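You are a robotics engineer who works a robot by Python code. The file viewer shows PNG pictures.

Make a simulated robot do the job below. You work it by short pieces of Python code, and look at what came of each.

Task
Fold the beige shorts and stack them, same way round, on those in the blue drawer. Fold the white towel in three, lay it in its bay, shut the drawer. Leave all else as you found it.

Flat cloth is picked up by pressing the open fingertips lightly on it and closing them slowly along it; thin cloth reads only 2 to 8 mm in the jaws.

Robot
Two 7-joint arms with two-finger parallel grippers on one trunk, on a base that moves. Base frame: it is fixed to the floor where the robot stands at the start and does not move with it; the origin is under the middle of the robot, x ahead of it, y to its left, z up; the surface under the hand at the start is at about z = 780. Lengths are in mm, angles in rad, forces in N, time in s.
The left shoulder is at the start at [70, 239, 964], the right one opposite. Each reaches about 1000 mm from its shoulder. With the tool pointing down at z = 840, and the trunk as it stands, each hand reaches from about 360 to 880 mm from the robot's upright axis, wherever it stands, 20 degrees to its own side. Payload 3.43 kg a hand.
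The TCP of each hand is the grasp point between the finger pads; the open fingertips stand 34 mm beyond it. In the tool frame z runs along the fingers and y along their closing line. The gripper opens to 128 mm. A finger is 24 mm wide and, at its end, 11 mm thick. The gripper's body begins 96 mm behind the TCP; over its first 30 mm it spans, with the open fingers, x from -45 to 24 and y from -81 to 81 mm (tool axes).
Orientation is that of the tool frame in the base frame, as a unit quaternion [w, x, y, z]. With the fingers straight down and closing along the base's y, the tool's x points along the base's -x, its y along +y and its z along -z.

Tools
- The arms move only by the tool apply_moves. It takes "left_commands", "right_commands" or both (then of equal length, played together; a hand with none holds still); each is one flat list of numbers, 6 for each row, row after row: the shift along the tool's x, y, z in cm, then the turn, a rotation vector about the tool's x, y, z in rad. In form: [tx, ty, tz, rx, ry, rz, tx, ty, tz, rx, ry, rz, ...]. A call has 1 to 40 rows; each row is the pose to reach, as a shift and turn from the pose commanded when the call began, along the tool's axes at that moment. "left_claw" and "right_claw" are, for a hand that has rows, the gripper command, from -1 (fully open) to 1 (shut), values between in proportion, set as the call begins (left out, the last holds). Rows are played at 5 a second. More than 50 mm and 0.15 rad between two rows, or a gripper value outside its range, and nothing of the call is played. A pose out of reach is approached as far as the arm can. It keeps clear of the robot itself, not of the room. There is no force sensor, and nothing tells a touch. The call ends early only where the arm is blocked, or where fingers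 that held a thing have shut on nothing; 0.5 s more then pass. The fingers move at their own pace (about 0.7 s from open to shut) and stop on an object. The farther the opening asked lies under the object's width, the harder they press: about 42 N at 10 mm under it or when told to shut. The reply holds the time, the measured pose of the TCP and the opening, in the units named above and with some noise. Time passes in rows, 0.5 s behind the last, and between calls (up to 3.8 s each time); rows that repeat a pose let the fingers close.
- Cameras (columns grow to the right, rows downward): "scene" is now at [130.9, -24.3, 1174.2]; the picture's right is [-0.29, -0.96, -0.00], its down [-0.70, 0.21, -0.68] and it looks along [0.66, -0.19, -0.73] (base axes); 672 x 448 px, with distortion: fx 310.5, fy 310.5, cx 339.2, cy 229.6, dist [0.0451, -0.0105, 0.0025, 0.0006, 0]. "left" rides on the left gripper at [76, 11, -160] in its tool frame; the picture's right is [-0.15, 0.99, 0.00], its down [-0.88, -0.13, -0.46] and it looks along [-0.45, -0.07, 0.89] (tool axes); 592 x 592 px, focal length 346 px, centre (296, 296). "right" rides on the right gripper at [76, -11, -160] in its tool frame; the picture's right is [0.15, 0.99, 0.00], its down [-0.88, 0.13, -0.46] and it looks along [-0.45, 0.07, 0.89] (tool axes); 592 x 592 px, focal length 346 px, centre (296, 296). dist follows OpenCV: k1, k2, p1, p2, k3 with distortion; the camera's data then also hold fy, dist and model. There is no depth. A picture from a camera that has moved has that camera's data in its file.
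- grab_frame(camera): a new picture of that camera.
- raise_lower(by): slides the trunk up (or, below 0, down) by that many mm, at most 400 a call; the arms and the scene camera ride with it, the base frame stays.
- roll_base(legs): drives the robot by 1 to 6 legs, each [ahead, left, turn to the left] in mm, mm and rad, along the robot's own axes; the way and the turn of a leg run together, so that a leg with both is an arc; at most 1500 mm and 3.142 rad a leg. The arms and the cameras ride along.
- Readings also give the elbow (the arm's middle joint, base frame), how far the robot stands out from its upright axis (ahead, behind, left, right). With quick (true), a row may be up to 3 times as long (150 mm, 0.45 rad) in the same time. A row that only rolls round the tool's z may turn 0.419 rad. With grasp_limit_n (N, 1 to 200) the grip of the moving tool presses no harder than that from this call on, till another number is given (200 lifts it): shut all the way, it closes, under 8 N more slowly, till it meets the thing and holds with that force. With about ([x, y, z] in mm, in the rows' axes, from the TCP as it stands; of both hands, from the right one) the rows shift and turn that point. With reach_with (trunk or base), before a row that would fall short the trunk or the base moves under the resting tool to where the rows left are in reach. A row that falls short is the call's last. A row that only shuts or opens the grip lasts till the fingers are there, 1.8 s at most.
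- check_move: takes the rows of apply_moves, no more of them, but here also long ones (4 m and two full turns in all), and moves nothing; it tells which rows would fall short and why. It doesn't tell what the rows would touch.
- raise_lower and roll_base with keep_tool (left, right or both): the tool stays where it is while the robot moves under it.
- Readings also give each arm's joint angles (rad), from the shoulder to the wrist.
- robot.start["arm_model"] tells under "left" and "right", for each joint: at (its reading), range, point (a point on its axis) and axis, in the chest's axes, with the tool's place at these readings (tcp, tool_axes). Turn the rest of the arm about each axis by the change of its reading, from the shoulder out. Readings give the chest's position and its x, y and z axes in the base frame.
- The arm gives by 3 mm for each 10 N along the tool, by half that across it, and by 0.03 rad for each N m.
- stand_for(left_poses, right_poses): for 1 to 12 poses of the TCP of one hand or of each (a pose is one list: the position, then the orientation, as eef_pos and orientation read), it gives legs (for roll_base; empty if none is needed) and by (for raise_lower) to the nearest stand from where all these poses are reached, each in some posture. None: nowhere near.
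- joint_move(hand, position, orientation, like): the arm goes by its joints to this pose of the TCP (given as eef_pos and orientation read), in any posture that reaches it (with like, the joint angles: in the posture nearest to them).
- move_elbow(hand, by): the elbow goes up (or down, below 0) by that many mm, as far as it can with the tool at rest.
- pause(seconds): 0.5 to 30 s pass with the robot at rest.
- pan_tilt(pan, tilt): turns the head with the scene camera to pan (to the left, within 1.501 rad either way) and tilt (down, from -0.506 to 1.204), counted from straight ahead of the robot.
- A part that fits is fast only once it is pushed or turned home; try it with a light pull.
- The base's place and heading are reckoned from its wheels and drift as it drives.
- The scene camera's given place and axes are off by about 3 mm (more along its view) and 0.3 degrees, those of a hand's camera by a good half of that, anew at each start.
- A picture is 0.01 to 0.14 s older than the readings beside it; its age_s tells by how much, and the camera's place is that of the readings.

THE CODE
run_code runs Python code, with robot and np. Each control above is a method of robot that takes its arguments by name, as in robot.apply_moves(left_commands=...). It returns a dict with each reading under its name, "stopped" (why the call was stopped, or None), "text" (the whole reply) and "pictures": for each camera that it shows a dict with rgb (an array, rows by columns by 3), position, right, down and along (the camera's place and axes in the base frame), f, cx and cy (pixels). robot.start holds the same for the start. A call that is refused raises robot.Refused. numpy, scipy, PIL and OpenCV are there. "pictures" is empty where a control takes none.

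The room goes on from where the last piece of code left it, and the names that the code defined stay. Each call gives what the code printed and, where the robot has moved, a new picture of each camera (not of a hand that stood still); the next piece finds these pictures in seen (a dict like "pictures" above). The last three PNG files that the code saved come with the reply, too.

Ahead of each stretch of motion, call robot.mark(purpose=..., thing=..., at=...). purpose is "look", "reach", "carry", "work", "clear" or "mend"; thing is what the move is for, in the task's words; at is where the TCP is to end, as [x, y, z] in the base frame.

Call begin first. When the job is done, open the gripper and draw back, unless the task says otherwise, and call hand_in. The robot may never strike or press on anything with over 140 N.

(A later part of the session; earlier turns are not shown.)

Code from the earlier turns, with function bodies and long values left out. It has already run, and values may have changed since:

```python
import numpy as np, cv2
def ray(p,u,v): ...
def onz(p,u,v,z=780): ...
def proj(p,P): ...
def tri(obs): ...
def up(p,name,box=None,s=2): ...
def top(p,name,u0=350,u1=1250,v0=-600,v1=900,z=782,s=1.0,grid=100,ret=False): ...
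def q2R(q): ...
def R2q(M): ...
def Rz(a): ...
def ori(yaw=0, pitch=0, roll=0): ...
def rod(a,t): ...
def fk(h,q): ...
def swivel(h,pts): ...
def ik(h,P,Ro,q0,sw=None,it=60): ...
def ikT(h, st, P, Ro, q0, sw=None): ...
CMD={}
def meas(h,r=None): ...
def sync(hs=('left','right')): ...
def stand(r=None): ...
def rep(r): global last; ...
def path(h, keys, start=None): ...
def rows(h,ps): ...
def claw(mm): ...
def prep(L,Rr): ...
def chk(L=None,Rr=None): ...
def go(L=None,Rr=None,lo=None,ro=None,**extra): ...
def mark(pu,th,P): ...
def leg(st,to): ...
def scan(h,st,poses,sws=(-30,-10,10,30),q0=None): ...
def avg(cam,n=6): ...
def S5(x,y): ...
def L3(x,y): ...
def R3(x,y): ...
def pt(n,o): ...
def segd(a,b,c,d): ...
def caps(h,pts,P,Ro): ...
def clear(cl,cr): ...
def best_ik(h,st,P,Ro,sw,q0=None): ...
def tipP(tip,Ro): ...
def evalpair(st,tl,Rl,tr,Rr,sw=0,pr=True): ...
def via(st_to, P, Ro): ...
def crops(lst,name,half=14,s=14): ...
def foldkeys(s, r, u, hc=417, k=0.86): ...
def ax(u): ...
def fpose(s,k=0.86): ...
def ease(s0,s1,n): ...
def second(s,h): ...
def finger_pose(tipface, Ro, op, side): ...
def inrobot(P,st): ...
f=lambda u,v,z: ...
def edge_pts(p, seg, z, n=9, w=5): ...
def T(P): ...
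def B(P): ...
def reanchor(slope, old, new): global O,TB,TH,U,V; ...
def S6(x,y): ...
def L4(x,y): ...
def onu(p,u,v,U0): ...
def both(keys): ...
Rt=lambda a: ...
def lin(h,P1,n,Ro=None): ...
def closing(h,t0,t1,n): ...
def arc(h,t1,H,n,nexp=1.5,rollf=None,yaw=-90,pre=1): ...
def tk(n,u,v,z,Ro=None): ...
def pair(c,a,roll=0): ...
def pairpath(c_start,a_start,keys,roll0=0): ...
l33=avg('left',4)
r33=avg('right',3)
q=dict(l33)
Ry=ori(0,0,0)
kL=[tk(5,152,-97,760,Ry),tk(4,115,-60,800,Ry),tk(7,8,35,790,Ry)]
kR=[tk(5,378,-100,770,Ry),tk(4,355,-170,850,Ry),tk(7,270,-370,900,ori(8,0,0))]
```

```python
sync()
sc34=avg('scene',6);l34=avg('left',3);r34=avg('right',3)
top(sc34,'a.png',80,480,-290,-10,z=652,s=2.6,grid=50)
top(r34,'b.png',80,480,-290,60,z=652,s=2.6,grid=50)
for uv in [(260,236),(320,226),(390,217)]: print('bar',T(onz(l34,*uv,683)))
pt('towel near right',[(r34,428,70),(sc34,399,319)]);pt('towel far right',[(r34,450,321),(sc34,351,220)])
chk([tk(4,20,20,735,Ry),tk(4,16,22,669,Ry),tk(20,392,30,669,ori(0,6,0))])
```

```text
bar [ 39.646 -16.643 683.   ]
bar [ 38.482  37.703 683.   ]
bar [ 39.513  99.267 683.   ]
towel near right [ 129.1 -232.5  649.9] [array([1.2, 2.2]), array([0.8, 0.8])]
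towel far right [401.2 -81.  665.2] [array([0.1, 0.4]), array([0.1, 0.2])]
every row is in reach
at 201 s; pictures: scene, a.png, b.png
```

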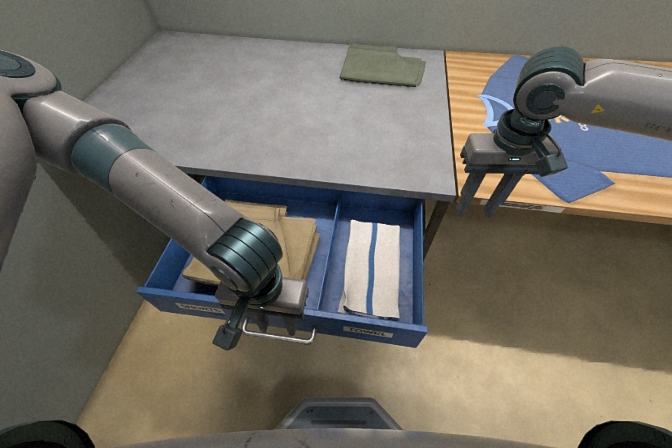

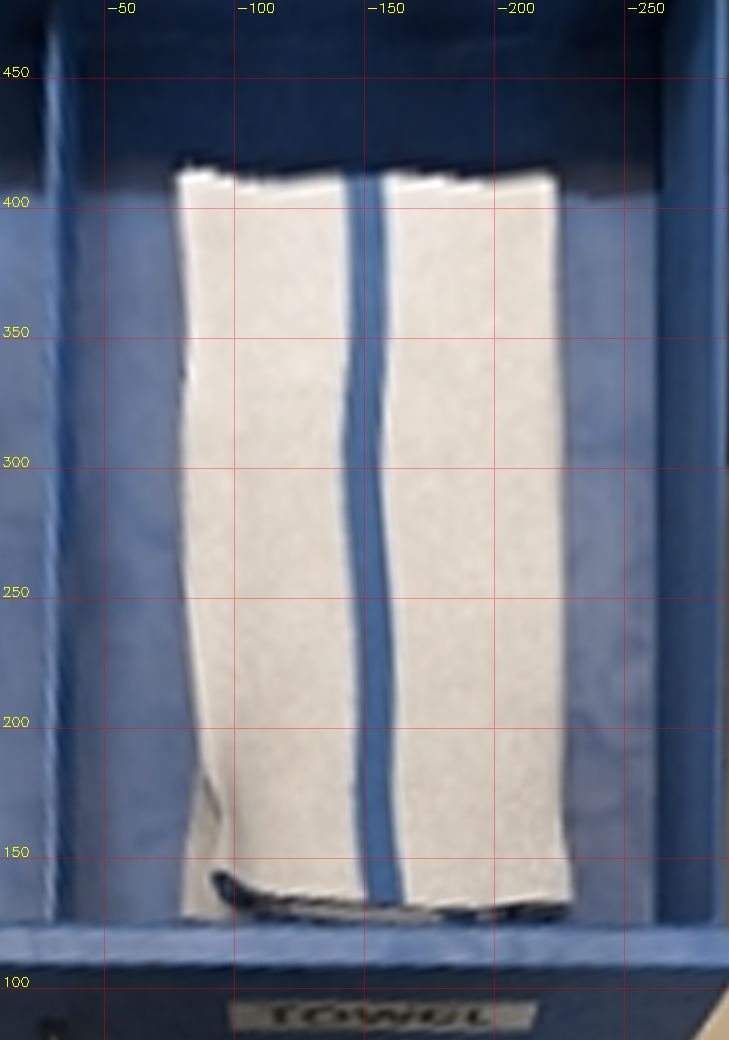

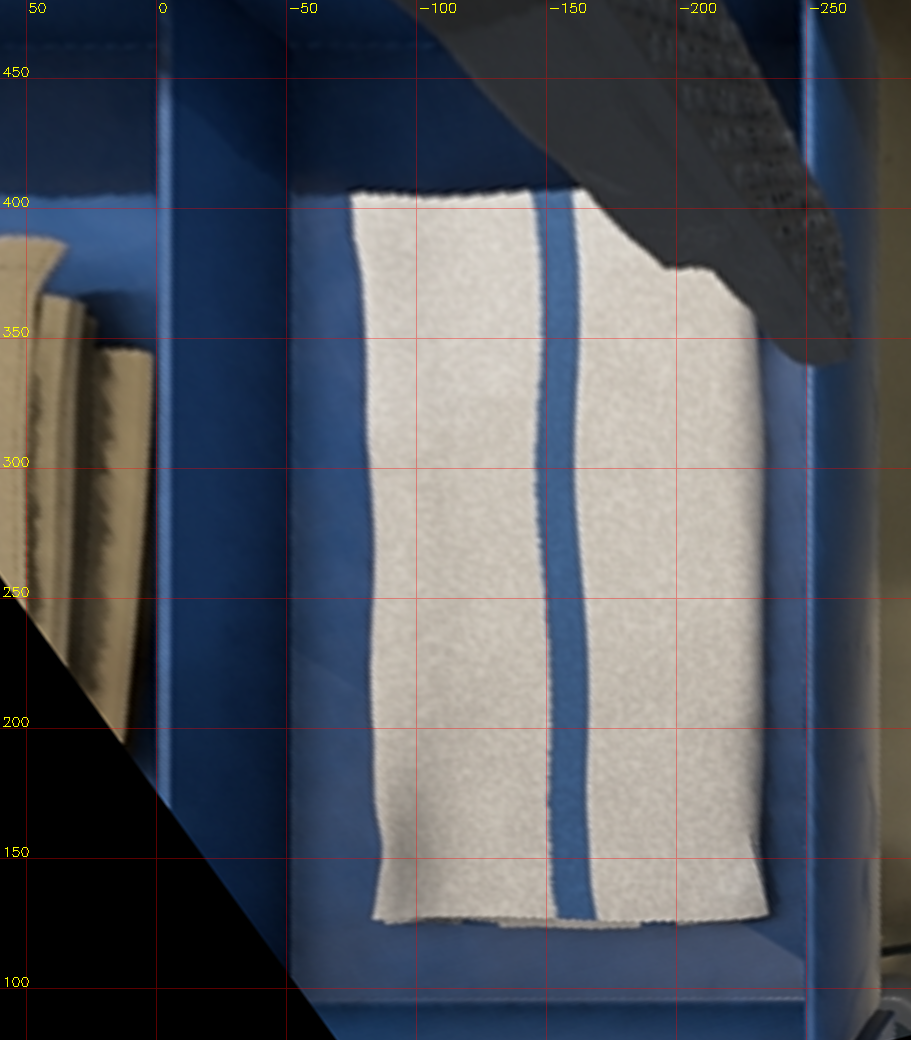

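```python
Re=ori(0,5,0)
mark("reach","blue drawer handle",tipP((15,24,669),Ry))
kL=[tk(4,19,20,735,Ry),tk(4,15,24,669,Ry)]
r=go(kL)
mark("work","blue drawer, shut",tipP((388,30,669),Re))
r=go([tk(2,26,24,669,Ry),tk(16,372,30,669,Re),tk(5,388.5,30,669,Re)])
```

```text
t 203.5 stopped None stand [-274.4 -141.5    7.8 1193.8] out [580.0, 300.0, 490.0, 640.0]
  left [ 14.8  23.7 703.3] dev [-0.2 -0.3  0.3] ang 0.003 open 43.8 elb [ 109.  323. 1066.] q [ 1.29  0.46 -2.22  2.35  0.81 -1.25  1.96]
  right [ 284.2 -340.   928.1] dev [-0.  -0.2 -0.1] ang 0.003 open 44.0 elb [ 150. -652. 1178.] q [ 1.51  0.94 -1.57  2.07 -1.62  1.54 -1.98]
["left joints allow a turn about the tool's z of: [5.236, -1.92]"]
t 208.5 stopped None stand [-274.4 -141.5    7.8 1195. ] out [720.0, 300.0, 400.0, 640.0]
  left [385.   28.9 704.2] dev [-0.5 -1.1  1.3] ang 0.003 open 43.8 elb [ 159.  241. 1112.] q [ 1.4   0.25 -2.03  1.27  1.47 -0.99  0.97]
  right [ 284.2 -340.4  928. ] dev [ 0.  -0.6 -0.2] ang 0.003 open 44.0 elb [ 150. -652. 1179.] q [ 1.51  0.94 -1.57  2.07 -1.63  1.54 -1.98]
["left joints allow a turn about the tool's z of: [3.84, -2.094]"]
at 208 s; pictures: scene, left
```

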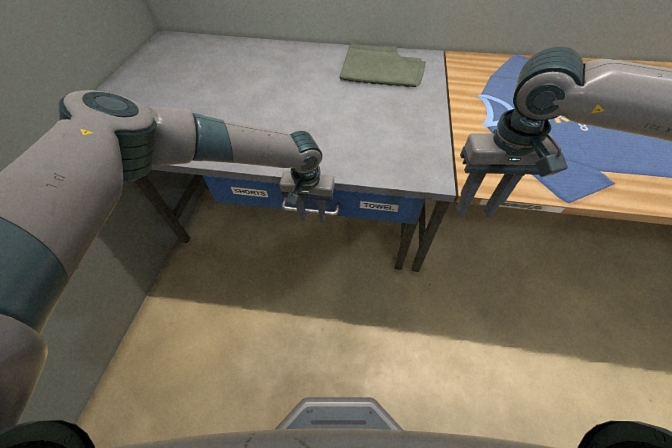

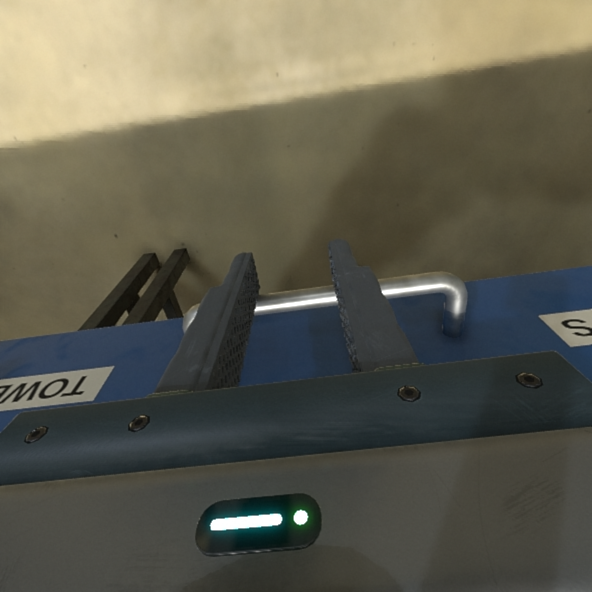

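```python
print(CMD)
pl=robot.grab_frame(camera='left')
print(pl.keys())
ps=robot.grab_frame(camera='scene')
from PIL import Image
L=pl['pictures']['left']; S=ps['pictures']['scene']
Image.fromarray(L['rgb']).resize((1184,1184),Image.LANCZOS).save('a.png')
Image.fromarray(S['rgb']).resize((1344,896),Image.LANCZOS).save('b.png')
print(T(L['position']),T(S['position']))
for px in [(300,300),(420,286)]:
    print(px,T(onz(L,px[0],px[1],683)))
```

```text
{'left': (array([385.537,  30.   , 702.871]), array([[-0.996,  0.   ,  0.087],
       [ 0.   ,  1.   ,  0.   ],
       [-0.087,  0.   , -0.996]])), 'right': (array([ 284.182, -339.806,  928.2  ]), array([[-0.994, -0.11 , -0.003],
       [-0.11 ,  0.994,  0.005],
       [ 0.003,  0.006, -1.   ]]))}
dict_keys(['stopped', 'text', 'taken', 'pictures'])
[295.784  40.079 856.6  ] [-147.978 -124.359 1395.1  ]
(300, 300) [405.982  28.282 683.   ]
(420, 286) [406.887  98.825 683.   ]
at 208 s; pictures: a.png, b.png
```

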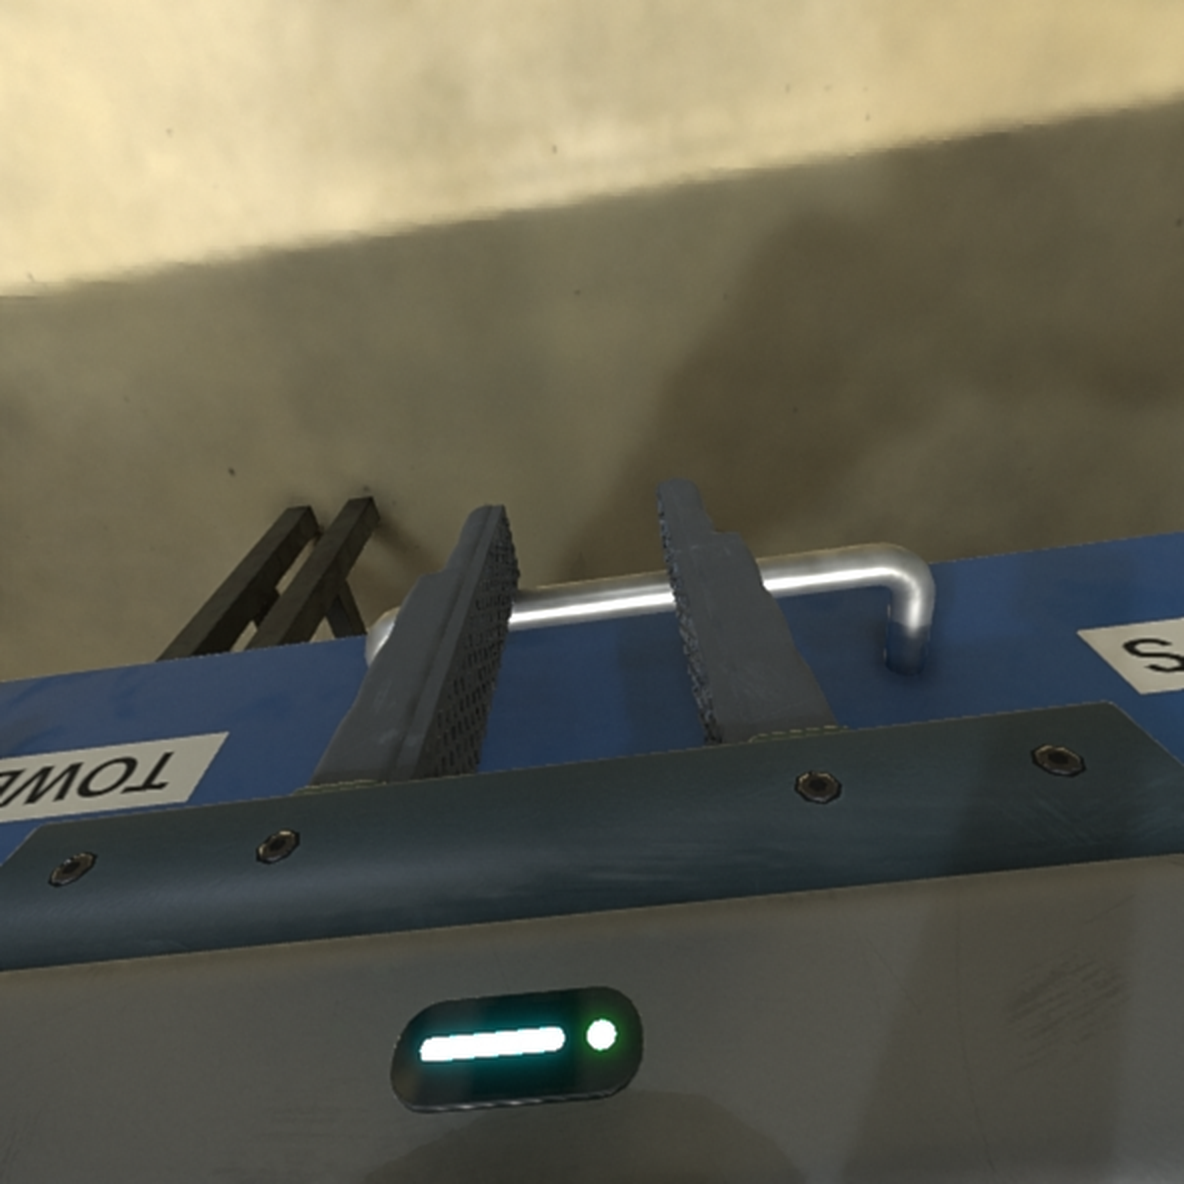

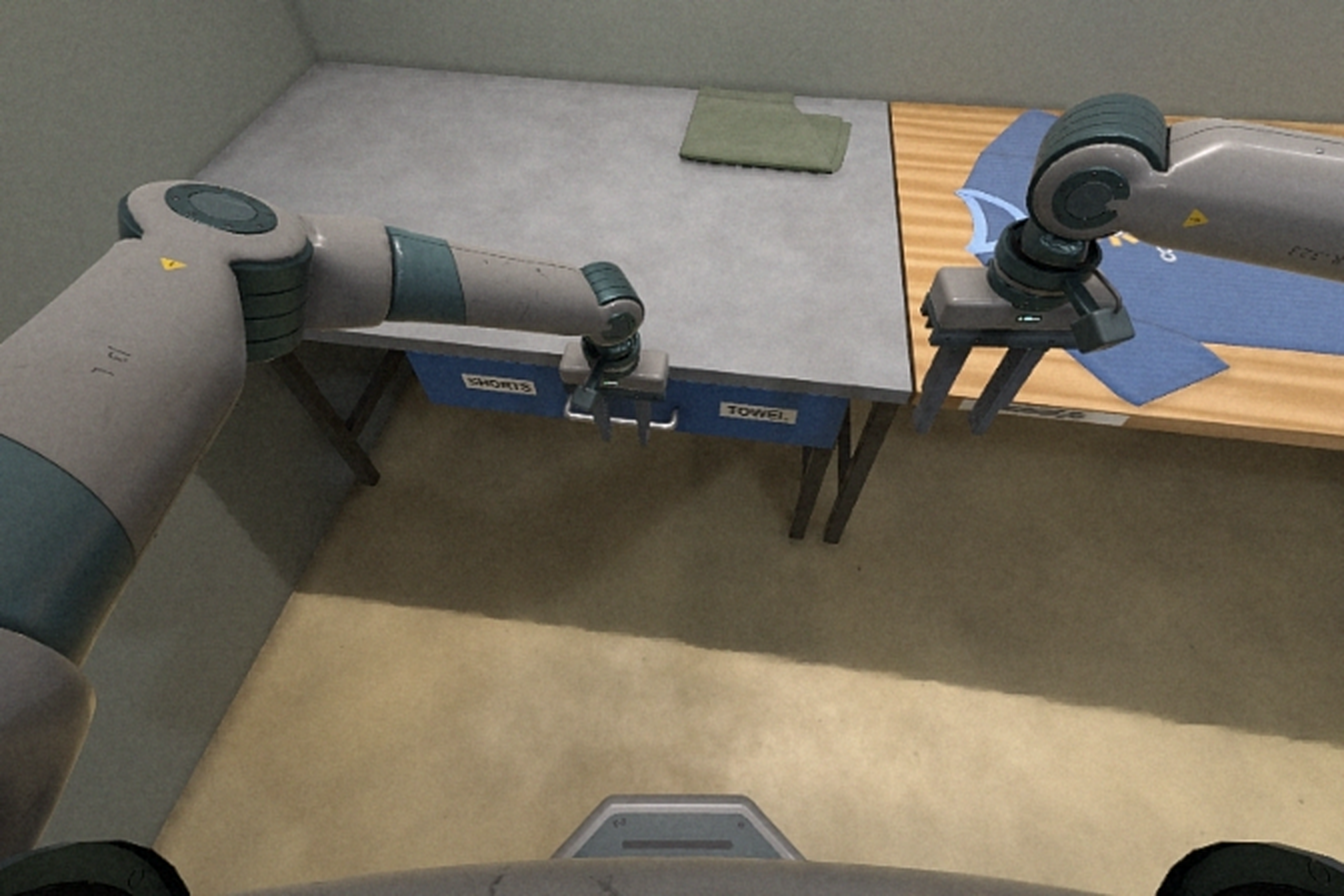

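```python
L0=avg('left',4)
mark('work','blue drawer',tipP((392.5,30,669),Re))
r=go([tk(2,392.5,30,669,Re)])
L1=avg('left',4)
for L in (L0,L1):
    print(T(L['position']))
up(L0,'a.png',(330,240,592,380),4); up(L1,'b.png',(330,240,592,380),4)
```

```text
t 209.1 stopped None stand [-274.5 -141.5    7.8 1195. ] out [720.0, 300.0, 400.0, 640.0]
  left [385.3  28.8 704.3] dev [-4.3 -1.2  1.4] ang 0.008 open 43.8 elb [ 160.  239. 1110.] q [ 1.4   0.25 -2.03  1.26  1.48 -1.    0.96]
  right [ 283.7 -340.3  928.4] dev [-0.5 -0.5  0.2] ang 0.002 open 44.0 elb [ 150. -652. 1178.] q [ 1.51  0.94 -1.57  2.07 -1.63  1.54 -1.98]
["left joints allow a turn about the tool's z of: [3.84, -2.094]"]
[295.784  40.079 856.6  ]
[296.811  39.275 857.1  ]
at 209 s; pictures: scene, a.png, b.png
```

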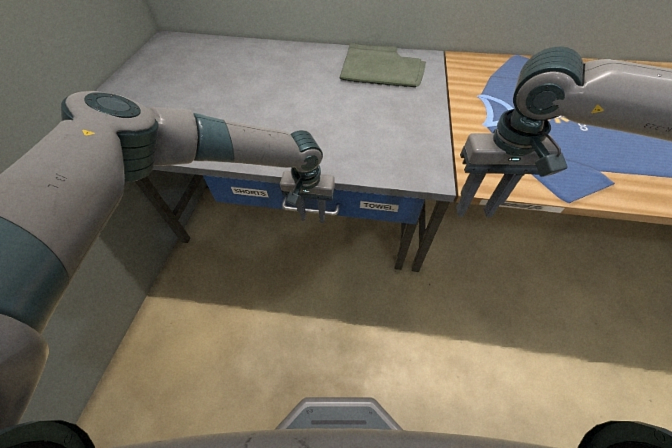

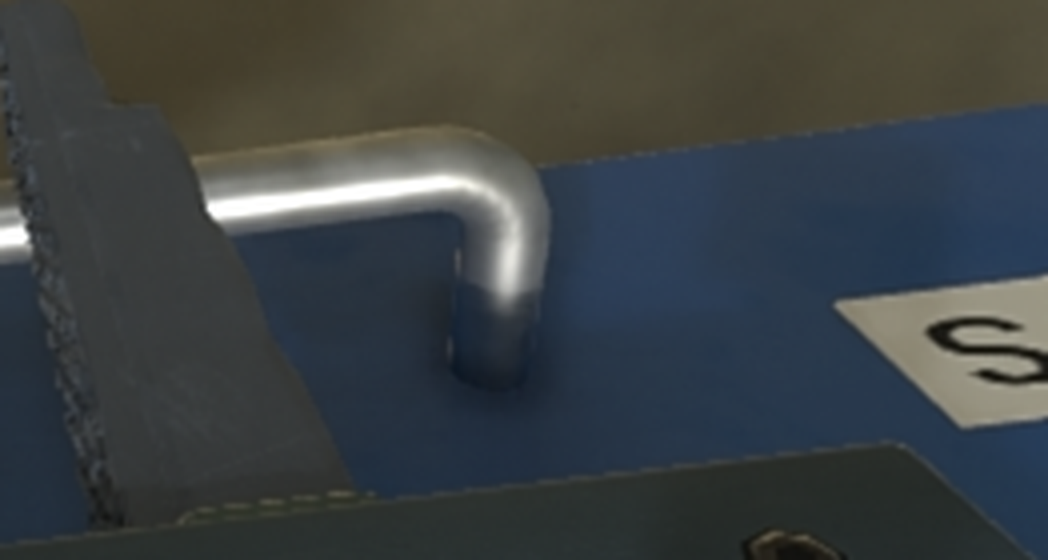

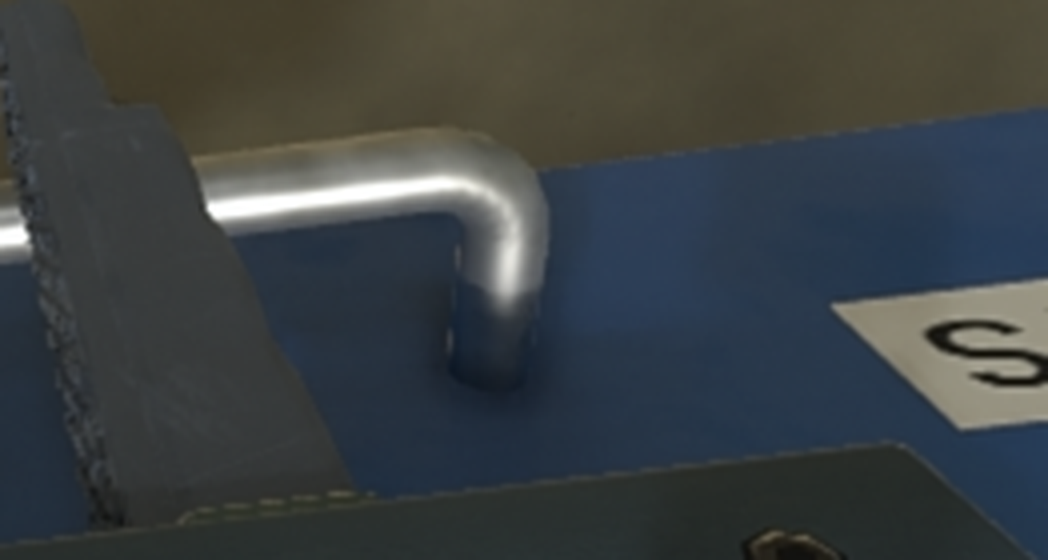

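```python
Lk=[tk(2,350,35,690,Re),tk(5,250,120,860,Ry)]
Rk=[(7,CMD['right'][0],CMD['right'][1])]
print(chk(Lk,Rk))
mark('clear','blue drawer',tipP((250,120,860),Ry))
r=go(Lk,Rk,lo=128,ro=128,grasp_limit_n=200)
S=avg('scene',6)
up(S,'a.png',None,2)
up(S,'b.png',(180,140,480,260),4)
```

```text
STEP TOO BIG left 57.80945481318744 0.025830872929516076
every row is in reach
None
STEP TOO BIG left 57.80945481318744 0.025830872929516076
Traceback (most recent call last):
  File "code96", line 6, in <module>
    r=go(Lk,Rk,lo=128,ro=128,grasp_limit_n=200)
  File "code8", line 51, in go
    r=robot.apply_moves(**kw,**extra)
Refused: row 4 steps farther than a row can; nothing moved
at 209 s; pictures: scene
```

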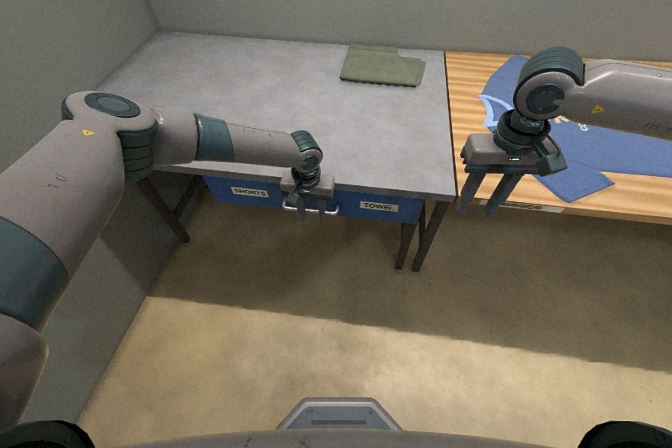

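```python
Lk=[tk(2,350,35,690,Re),tk(7,250,120,860,Ry)]
Rk=[(9,CMD['right'][0],CMD['right'][1])]
mark('clear','blue drawer',tipP((250,120,860),Ry))
r=go(Lk,Rk,lo=128,ro=128,grasp_limit_n=200)
S=avg('scene',6)
up(S,'a.png',None,2)
up(S,'b.png',(180,140,480,260),4)
```

```text
t 211.4 stopped None stand [-274.4 -141.5    7.8 1193.6] out [600.0, 300.0, 560.0, 640.0]
  left [249.1 119.5 894.7] dev [-0.9 -0.5  0.7] ang 0.009 open 127.8 elb [  78.  389. 1256.] q [ 1.78  0.65 -2.04  1.96  1.6  -1.18  1.13]
  right [ 284.2 -339.7  928.3] dev [0.1 0.1 0.1] ang 0.006 open 128.0 elb [ 150. -652. 1178.] q [ 1.51  0.94 -1.57  2.07 -1.63  1.54 -1.98]
["left joints allow a turn about the tool's z of: [4.014, -1.92]", "right joints allow a turn about the tool's z of: [4.887, -0.873]"]
at 211 s; pictures: scene, right, left, a.png, b.png
```

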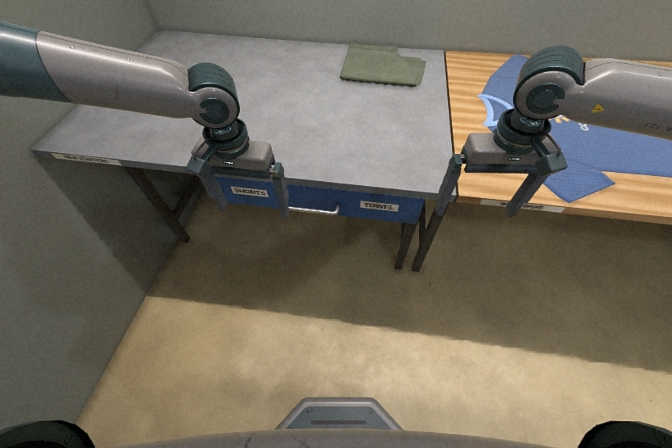

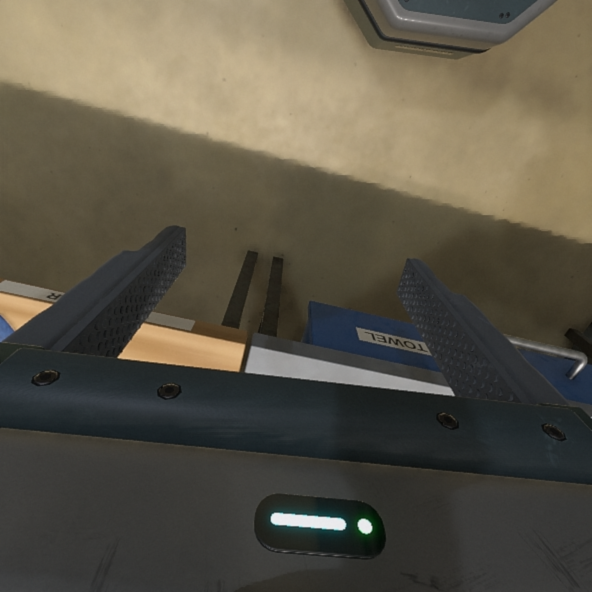

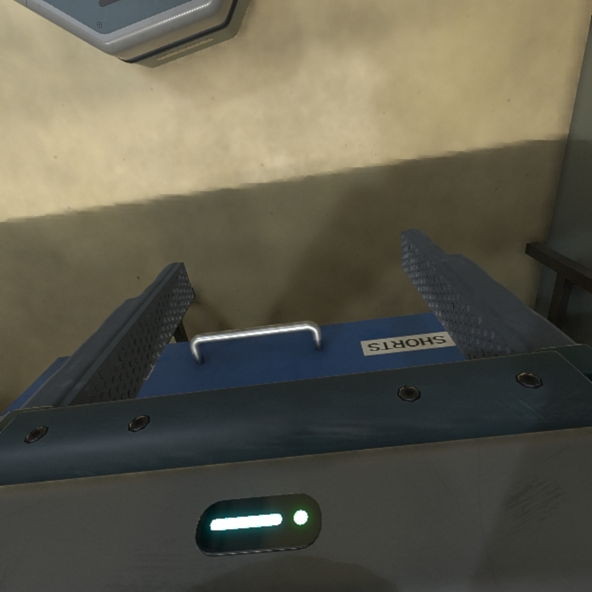

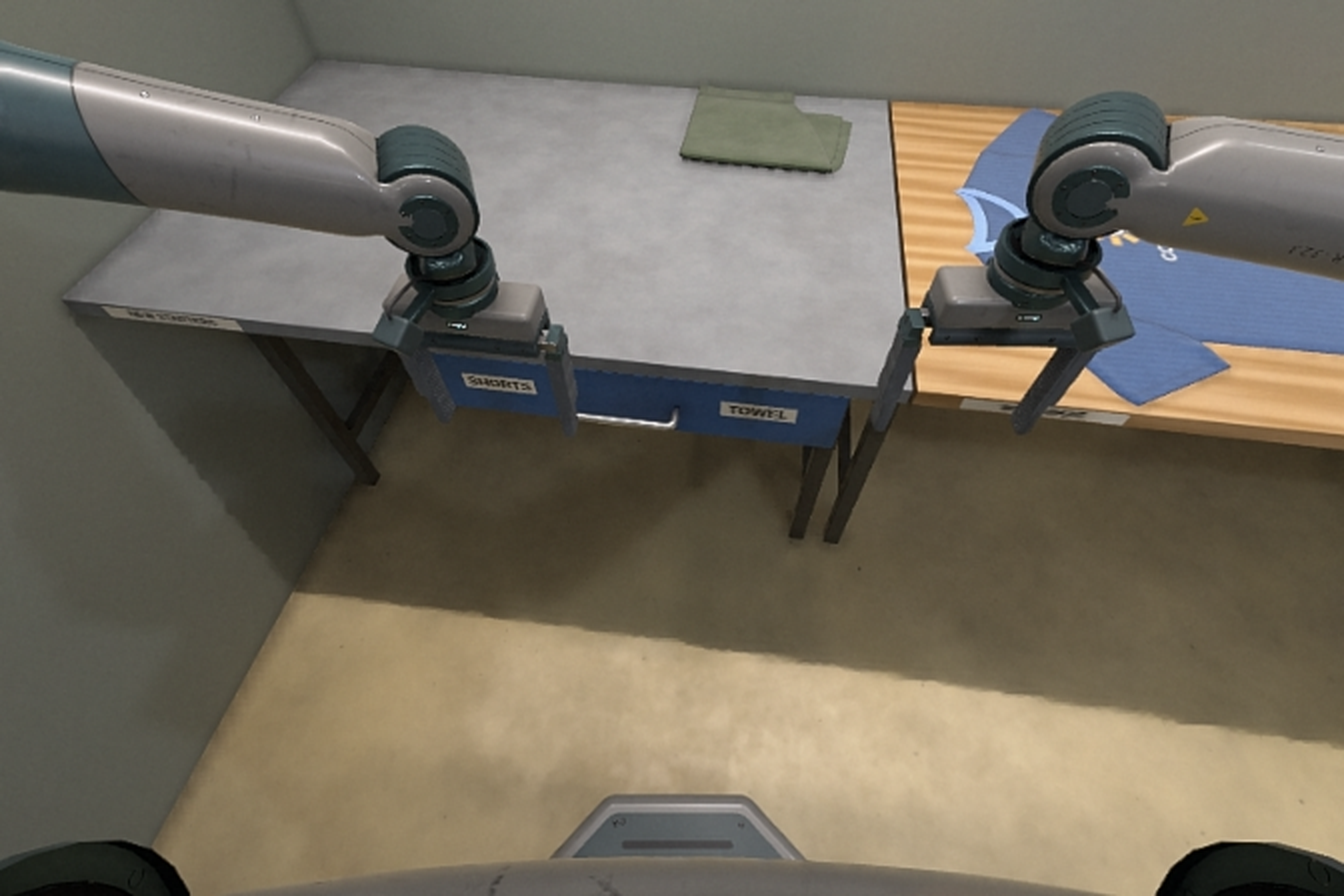

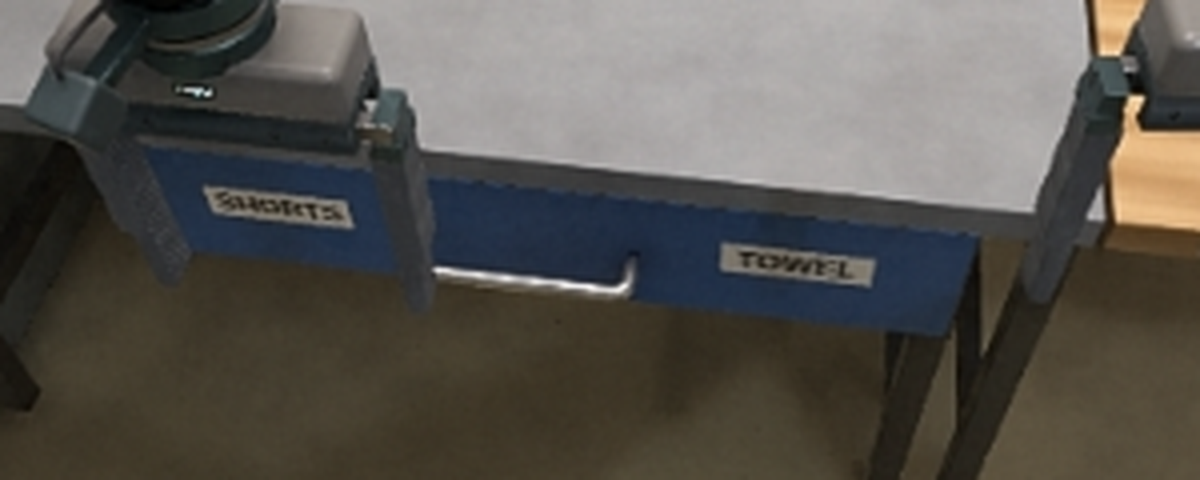

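```python
L=avg('left',4)
for px in [(225,335),(257,331),(295,326)]:
    print(px,T(onz(L,px[0],px[1],683)))
up(L,'a.png',(150,290,400,400),4)
```

```text
(225, 335) [405.381   3.045 683.   ]
(257, 331) [405.185  44.972 683.   ]
(295, 326) [404.587  94.064 683.   ]
at 211 s; pictures: a.png
```

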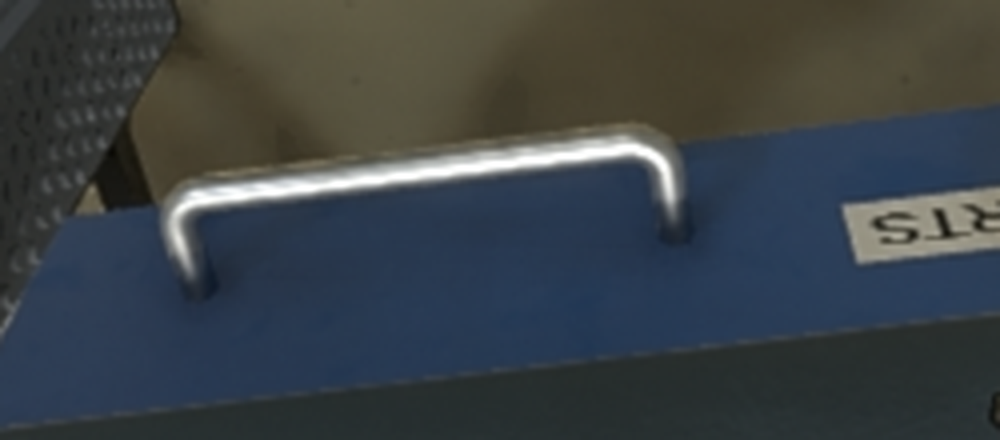

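Request:
hand_in()

```text
Handed in.
```

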